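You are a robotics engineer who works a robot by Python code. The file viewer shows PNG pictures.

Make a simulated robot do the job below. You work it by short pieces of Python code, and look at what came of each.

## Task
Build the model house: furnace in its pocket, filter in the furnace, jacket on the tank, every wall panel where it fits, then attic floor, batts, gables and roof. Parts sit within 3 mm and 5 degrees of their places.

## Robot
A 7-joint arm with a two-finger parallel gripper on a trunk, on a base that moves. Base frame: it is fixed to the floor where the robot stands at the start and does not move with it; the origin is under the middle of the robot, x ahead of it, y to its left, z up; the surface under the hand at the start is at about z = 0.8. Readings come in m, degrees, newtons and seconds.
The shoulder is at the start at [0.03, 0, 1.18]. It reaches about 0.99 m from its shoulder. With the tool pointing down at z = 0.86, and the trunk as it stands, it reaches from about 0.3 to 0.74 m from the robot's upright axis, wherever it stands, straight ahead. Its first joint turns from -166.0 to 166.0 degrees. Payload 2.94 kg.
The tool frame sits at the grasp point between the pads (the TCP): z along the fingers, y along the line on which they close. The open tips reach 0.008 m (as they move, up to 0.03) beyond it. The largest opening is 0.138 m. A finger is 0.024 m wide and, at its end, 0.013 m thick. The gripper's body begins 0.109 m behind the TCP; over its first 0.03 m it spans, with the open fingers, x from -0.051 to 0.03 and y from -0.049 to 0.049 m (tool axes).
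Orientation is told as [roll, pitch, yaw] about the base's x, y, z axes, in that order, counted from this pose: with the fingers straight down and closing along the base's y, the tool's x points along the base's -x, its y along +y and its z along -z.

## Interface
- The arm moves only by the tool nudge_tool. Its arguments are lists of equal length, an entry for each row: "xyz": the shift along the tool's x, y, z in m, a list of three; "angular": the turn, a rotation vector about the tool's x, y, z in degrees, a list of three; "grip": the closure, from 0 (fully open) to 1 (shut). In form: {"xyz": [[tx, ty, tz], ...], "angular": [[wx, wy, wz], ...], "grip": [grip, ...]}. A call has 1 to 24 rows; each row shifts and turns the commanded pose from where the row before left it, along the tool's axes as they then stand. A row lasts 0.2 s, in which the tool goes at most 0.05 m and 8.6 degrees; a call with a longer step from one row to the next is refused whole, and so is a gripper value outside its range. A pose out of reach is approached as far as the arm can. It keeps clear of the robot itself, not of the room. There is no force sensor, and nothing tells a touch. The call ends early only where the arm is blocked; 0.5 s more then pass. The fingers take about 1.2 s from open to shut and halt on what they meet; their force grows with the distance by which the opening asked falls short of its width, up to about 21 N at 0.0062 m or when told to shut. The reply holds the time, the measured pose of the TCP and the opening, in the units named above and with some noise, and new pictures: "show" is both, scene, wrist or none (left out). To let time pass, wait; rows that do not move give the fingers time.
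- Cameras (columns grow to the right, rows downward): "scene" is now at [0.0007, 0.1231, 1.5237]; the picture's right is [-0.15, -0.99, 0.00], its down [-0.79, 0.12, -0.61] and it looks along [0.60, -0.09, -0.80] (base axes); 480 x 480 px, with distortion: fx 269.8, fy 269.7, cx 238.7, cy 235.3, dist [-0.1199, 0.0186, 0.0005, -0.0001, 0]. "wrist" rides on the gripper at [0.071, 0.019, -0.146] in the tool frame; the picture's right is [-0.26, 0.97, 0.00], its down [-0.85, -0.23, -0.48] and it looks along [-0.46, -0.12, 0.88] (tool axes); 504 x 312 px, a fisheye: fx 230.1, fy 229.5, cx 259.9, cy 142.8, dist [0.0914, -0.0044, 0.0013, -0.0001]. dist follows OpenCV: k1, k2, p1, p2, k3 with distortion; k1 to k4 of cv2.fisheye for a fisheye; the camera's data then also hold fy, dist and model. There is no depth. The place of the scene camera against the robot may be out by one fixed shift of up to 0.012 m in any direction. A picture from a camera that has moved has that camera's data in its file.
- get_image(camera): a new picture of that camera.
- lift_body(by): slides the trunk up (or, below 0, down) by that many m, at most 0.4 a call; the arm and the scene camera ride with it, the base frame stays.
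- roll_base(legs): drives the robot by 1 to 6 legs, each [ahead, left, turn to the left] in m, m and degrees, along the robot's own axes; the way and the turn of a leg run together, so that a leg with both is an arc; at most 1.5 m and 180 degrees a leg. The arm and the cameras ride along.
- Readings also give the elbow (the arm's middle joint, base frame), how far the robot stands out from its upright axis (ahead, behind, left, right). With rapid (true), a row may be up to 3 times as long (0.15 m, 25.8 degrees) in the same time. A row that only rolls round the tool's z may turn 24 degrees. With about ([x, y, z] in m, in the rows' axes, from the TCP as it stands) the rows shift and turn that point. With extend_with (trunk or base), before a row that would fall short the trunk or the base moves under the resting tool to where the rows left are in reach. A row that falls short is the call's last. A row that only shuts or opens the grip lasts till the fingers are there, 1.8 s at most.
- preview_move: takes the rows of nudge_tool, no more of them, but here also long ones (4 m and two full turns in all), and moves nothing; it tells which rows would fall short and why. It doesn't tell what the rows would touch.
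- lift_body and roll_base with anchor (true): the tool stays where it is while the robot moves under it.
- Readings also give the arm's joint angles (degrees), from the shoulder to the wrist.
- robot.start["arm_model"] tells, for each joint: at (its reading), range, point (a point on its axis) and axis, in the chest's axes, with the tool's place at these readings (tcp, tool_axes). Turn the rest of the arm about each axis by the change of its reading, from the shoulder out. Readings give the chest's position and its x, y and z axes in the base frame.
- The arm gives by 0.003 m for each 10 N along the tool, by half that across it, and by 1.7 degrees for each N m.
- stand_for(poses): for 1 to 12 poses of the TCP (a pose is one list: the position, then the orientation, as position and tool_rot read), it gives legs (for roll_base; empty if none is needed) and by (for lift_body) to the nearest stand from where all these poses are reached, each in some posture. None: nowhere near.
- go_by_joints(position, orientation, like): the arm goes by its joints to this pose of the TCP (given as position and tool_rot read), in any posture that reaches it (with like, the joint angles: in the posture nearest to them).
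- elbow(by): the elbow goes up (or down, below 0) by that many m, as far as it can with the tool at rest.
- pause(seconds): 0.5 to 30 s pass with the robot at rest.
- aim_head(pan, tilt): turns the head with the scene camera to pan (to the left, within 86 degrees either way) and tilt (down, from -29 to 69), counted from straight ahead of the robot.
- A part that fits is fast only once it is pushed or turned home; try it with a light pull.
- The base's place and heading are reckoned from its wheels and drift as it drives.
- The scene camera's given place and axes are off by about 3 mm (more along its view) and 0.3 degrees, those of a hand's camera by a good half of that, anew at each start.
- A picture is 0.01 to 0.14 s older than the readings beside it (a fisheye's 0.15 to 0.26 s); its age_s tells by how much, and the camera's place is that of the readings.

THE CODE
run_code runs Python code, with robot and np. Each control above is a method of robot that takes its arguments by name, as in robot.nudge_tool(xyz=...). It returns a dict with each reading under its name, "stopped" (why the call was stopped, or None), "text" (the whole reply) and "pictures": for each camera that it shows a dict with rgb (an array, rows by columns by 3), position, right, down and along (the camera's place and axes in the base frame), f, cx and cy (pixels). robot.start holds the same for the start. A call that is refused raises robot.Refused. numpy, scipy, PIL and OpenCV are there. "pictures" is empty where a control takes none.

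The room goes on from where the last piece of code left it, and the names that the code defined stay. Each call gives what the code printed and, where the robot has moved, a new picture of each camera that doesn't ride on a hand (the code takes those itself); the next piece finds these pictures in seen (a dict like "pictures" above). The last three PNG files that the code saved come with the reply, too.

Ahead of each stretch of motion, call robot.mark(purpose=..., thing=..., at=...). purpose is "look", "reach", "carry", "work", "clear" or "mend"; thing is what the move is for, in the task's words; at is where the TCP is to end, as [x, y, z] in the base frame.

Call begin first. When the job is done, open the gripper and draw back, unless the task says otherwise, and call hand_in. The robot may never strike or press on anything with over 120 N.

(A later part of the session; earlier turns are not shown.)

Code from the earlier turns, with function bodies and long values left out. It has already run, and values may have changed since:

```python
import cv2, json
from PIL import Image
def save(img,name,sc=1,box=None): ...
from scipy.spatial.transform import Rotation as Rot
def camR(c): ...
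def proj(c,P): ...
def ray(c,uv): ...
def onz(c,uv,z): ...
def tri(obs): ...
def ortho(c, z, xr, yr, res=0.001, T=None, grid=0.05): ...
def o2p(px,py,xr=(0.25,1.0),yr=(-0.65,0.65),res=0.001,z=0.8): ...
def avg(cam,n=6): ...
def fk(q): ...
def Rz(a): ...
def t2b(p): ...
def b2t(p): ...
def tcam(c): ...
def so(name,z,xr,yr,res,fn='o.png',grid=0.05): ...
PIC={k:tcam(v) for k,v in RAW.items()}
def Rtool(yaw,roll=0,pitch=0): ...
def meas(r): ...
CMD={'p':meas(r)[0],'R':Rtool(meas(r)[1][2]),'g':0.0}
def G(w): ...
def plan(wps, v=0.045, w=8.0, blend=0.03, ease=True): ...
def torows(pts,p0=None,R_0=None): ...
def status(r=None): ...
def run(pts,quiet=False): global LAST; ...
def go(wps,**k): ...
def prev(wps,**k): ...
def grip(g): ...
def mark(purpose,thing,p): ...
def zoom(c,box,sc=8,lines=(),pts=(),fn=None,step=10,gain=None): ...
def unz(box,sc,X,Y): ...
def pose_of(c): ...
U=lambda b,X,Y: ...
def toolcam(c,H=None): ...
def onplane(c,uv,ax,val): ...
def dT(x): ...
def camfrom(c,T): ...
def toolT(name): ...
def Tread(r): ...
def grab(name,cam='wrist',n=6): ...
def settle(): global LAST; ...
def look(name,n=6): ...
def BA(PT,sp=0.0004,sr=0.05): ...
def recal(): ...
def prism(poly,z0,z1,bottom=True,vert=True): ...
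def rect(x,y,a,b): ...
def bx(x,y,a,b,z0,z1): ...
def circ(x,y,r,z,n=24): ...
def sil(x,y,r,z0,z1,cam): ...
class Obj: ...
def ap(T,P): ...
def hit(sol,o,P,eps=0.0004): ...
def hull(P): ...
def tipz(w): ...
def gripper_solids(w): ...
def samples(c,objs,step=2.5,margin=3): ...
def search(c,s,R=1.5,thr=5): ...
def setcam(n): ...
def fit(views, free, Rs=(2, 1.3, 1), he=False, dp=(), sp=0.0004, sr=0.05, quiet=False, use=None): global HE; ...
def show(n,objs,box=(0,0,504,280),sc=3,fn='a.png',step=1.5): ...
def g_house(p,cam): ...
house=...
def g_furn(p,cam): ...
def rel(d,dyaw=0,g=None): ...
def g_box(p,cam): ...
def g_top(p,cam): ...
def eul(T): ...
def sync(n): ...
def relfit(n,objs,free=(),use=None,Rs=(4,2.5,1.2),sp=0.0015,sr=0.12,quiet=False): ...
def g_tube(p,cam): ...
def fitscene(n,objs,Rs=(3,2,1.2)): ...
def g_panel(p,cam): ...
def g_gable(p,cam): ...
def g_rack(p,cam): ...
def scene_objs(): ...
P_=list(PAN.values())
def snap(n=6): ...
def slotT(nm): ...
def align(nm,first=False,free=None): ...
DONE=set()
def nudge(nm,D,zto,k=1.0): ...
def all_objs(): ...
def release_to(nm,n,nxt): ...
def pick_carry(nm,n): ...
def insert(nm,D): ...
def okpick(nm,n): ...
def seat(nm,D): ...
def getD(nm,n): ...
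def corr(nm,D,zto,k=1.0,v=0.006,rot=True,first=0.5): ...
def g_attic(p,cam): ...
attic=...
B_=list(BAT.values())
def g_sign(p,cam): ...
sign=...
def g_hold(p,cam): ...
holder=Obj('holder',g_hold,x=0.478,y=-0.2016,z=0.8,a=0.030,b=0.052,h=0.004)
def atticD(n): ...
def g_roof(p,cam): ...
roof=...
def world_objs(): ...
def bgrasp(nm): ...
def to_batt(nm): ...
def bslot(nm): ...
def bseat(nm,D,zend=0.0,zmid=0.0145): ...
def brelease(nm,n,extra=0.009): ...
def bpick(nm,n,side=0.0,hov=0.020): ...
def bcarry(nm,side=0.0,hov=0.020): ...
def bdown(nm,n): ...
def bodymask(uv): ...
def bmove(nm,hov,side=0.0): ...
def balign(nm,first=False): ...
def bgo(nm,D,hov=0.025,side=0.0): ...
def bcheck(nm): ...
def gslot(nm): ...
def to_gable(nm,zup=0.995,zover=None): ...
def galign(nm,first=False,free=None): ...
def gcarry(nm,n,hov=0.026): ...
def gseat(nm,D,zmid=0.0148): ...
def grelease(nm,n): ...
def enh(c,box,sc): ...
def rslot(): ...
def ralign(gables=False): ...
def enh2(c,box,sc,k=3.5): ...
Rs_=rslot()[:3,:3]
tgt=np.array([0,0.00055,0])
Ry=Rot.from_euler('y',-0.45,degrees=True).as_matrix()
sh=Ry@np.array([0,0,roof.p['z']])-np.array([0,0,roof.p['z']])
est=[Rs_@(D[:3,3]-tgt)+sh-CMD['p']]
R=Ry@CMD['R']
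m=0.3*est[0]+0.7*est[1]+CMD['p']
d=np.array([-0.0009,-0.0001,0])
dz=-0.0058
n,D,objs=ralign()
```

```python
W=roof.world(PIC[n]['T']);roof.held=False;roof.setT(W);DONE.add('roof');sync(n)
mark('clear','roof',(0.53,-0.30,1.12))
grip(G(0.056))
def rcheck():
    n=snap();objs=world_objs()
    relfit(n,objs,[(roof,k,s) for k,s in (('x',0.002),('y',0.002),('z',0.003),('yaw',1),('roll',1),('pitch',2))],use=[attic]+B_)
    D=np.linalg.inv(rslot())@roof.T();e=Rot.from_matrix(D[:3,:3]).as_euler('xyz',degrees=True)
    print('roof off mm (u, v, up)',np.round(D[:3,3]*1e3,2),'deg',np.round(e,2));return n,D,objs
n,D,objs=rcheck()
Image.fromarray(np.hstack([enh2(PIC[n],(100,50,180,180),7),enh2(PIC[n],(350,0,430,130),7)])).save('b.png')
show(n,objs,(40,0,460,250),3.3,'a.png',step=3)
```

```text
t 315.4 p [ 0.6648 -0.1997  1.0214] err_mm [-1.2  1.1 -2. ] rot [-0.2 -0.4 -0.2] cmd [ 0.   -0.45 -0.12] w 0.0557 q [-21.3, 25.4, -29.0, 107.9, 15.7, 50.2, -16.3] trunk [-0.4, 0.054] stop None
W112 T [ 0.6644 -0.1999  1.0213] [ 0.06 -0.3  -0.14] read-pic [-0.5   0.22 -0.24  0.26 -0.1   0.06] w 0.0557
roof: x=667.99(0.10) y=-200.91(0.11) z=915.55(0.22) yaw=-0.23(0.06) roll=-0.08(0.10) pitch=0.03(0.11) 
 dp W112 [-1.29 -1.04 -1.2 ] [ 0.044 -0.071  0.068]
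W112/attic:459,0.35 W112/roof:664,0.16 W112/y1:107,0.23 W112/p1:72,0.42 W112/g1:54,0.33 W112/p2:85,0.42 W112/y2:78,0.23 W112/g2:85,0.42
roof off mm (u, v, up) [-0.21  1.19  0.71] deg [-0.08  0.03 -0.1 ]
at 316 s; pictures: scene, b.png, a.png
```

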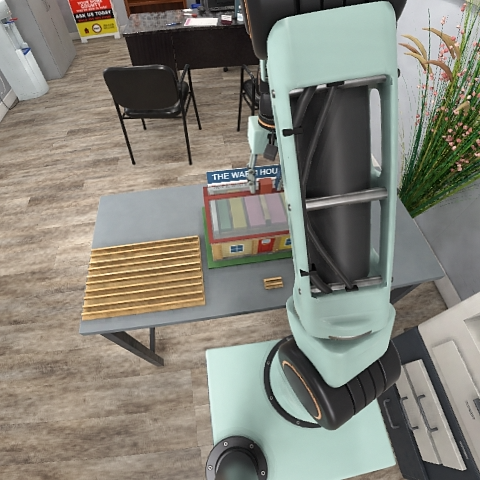

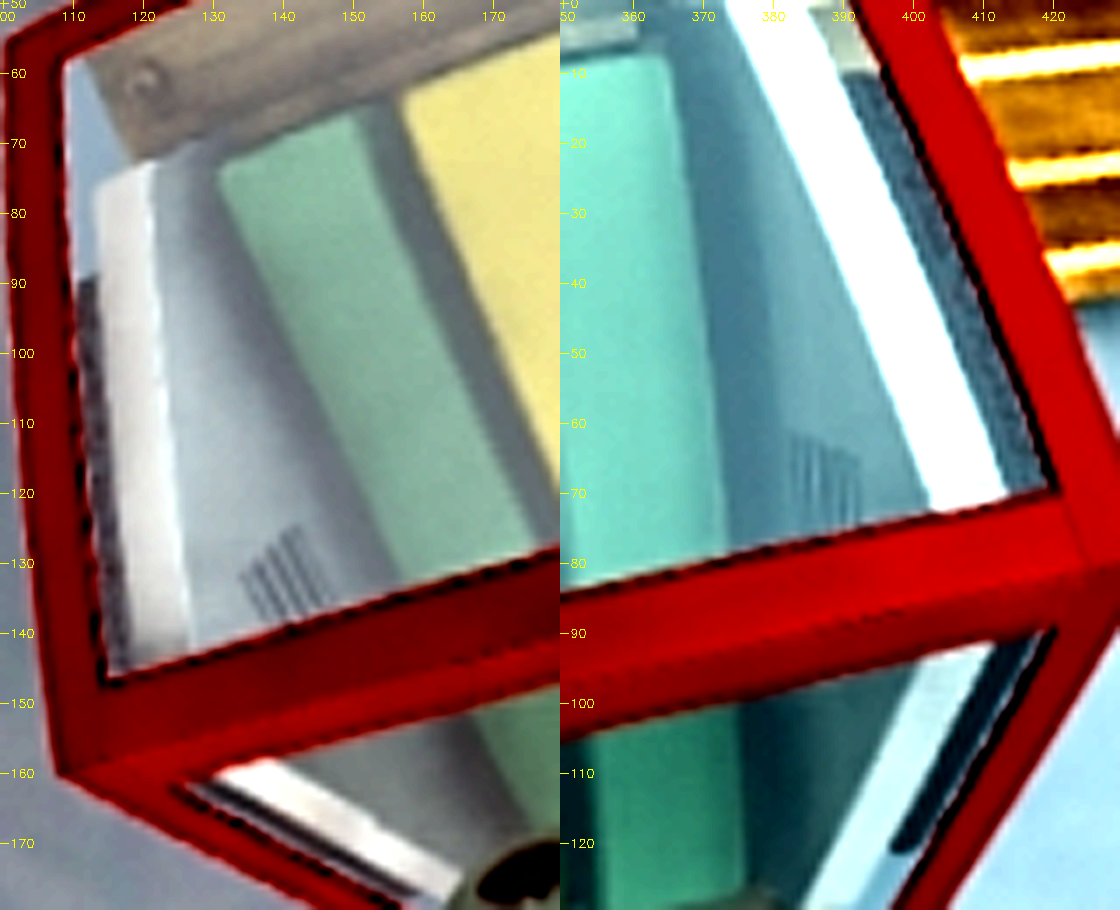

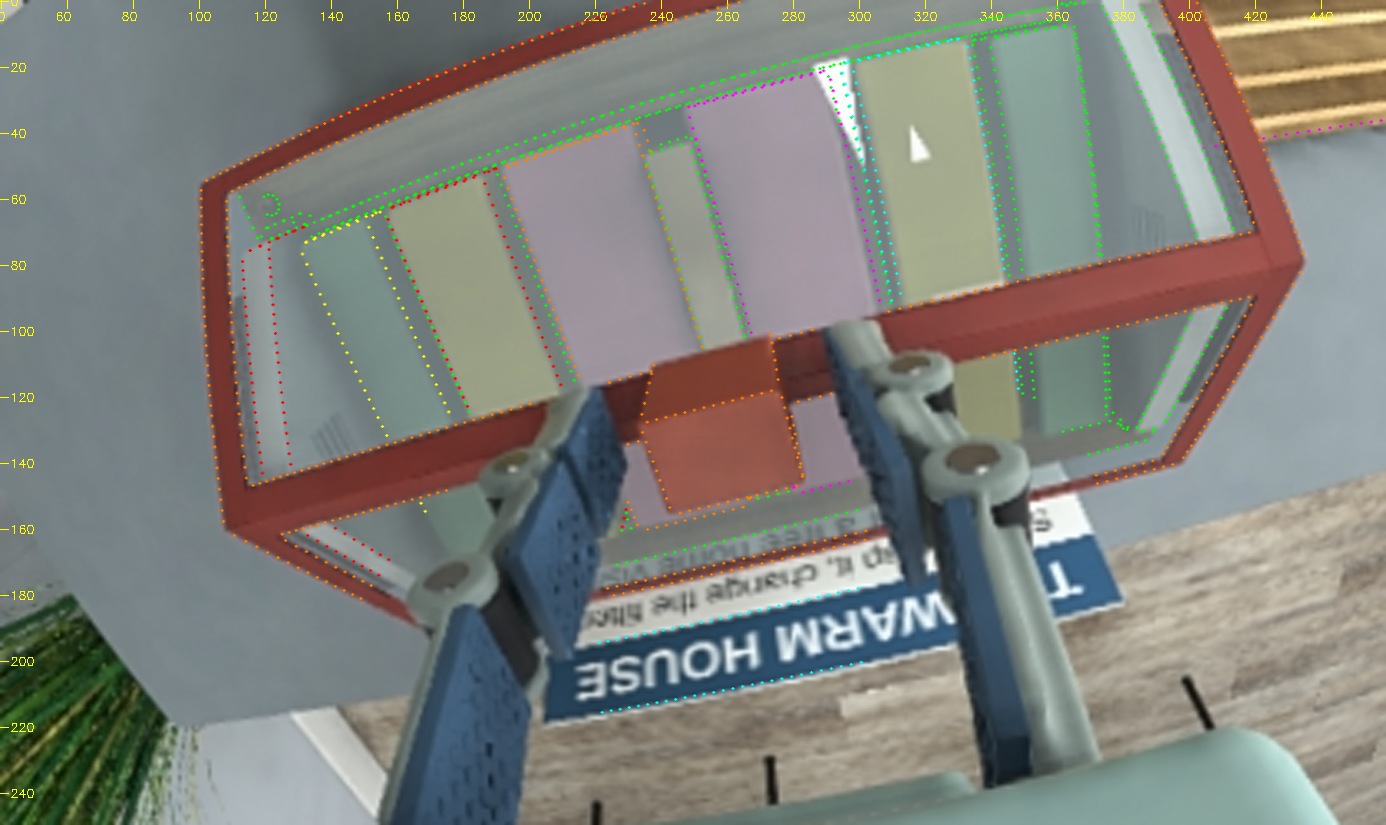

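```python
mark('clear','roof',(0.55,-0.46,1.11))
up=CMD['p'].copy();up[2]=1.10
wps=[(up,None,None),((0.55,-0.46,1.11),None,0.0)]
go(wps,blend=0.025)
n=snap();objs=world_objs()
fit({n:objs},[],dp=(n,),use=[house,attic,holder,sign],sp=0.002,sr=0.15,Rs=(4,2.5,1.5))
fit({n:objs},[(roof,k,s) for k,s in (('x',0.002),('y',0.002),('z',0.003),('yaw',1),('roll',1),('pitch',2))],dp=(n,),use=[house,attic,holder,sign]+P_,sp=0.002,sr=0.15,Rs=(2,1.3))
print('roof in house frame',np.round((np.linalg.inv(house.T())@roof.T())[:3,3]*1e3,2))
show(n,objs,(200,20,504,280),4,'a.png',step=3)
Image.fromarray(zoom(PIC[n],(0,0,504,312),2.5,step=40)).save('b.png')
r=robot.get_image(camera='scene');im=r['pictures']['scene']['rgb']
Image.fromarray(cv2.resize(im[140:310,180:350],None,fx=6,fy=6,interpolation=cv2.INTER_CUBIC)).save('c.png')
```

```text
t 318.4 p [ 0.5486 -0.4596  1.1104] err_mm [-1.4  0.4  0.4] rot [ 0.3 -0.6 -0.3] cmd [ 0.   -0.45 -0.12] w 0.1379 q [5.5, 17.9, -40.4, 104.3, 13.7, 62.3, -51.8] trunk [-0.4, 0.054] stop None
W113 T [ 0.5477 -0.4597  1.1078] [ 0.22 -0.39 -0.12] read-pic [-1.1   0.07 -2.08  0.02 -0.11  0.18] w 0.1379

 dp W113 [-0.63 -1.31 -0.48] [-0.145  0.046  0.106]
W113/house:349,0.23 W113/attic:245,0.41 W113/sign:25,0.25 W113/holder:12,0.13
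roof: x=667.42(0.31) y=-200.84(0.41) z=915.46(0.69) yaw=-0.18(0.10) roll=0.13(0.17) pitch=0.14(0.19) 
 dp W113 [-0.46 -1.29 -0.49] [-0.133  0.041  0.11 ]
W113/house:348,0.24 W113/attic:239,0.43 W113/sign:25,0.25 W113/holder:12,0.18 W113/roof:343,0.17 W113/red:7,0.23 W113/whiteR:31,0.12 W113/yellow:25,0.23 W113/cream:20,0.17
roof in house frame [-0.13  0.94 96.62]
at 319 s; pictures: scene, a.png, b.png, c.png
```

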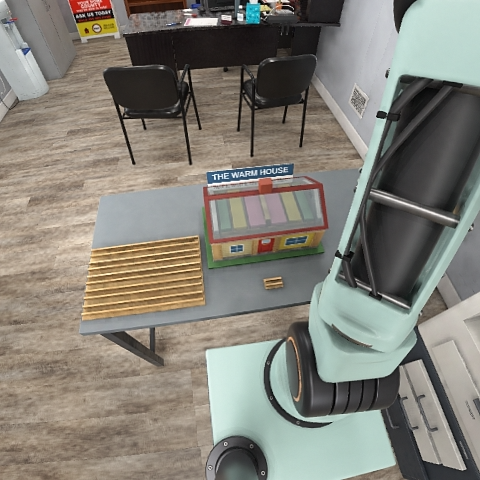

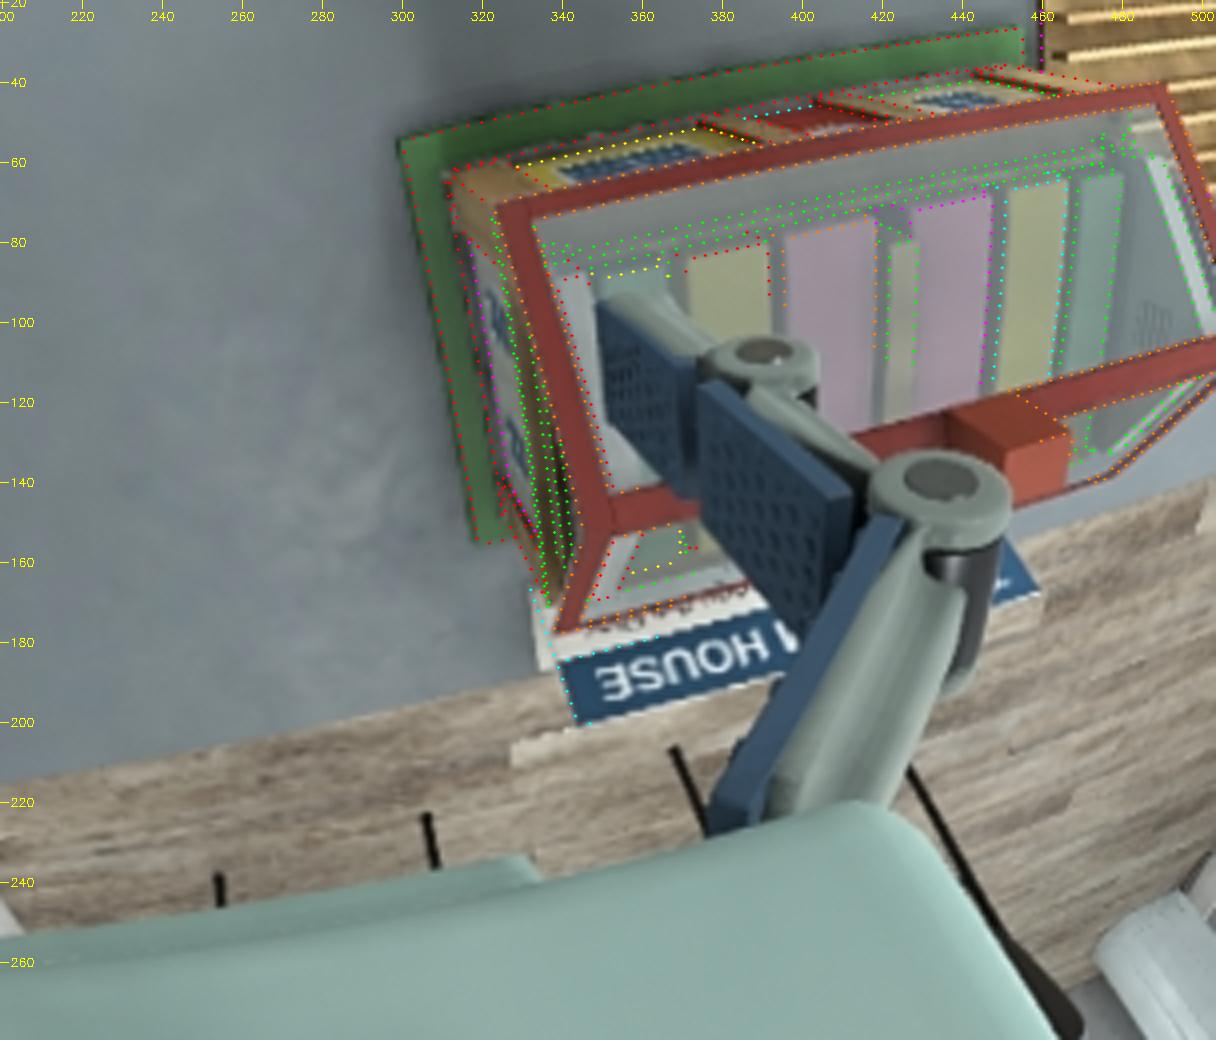

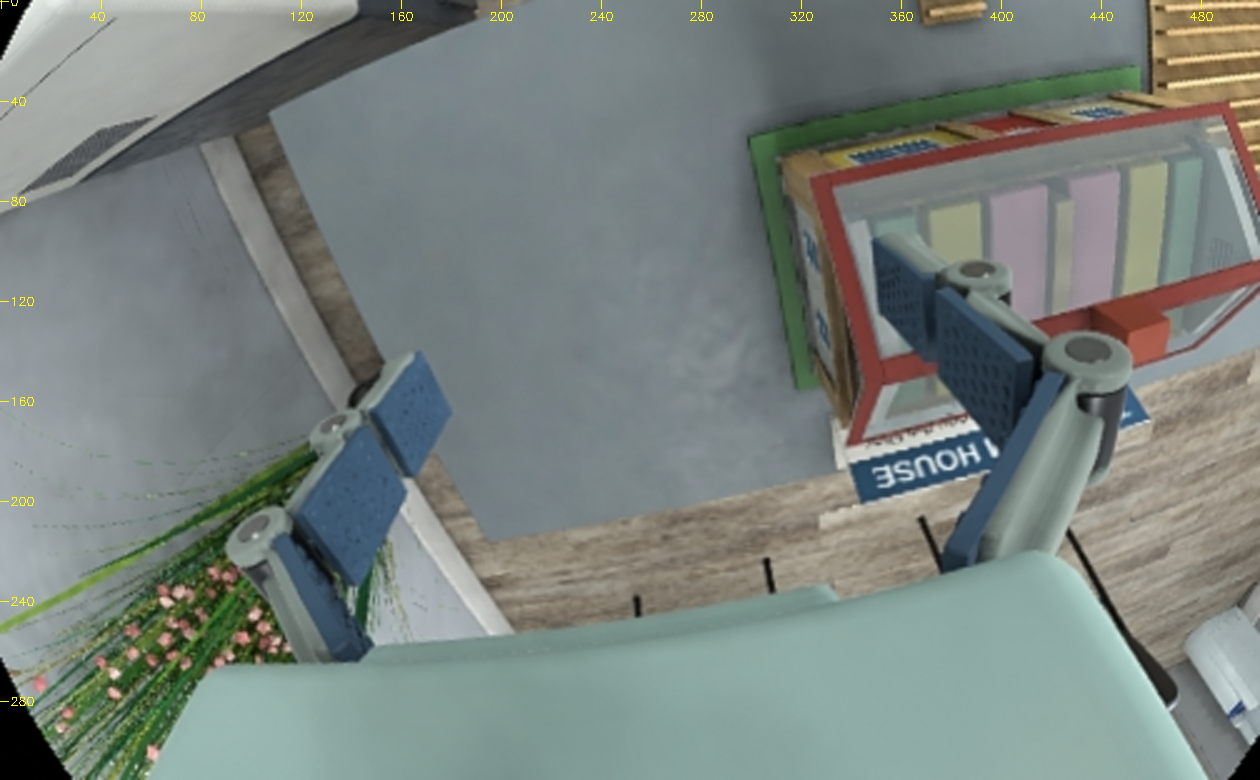

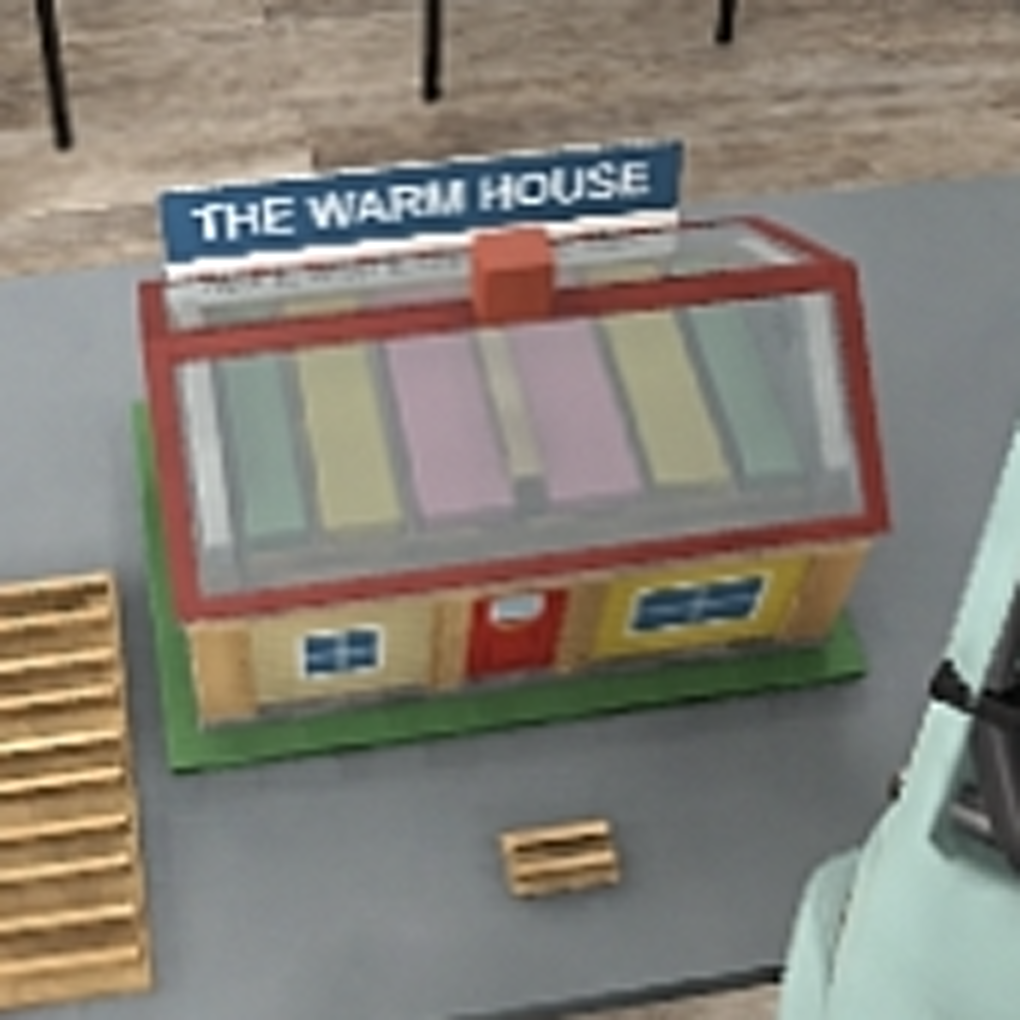

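Request:
hand_in()

```text
Handed in.
```

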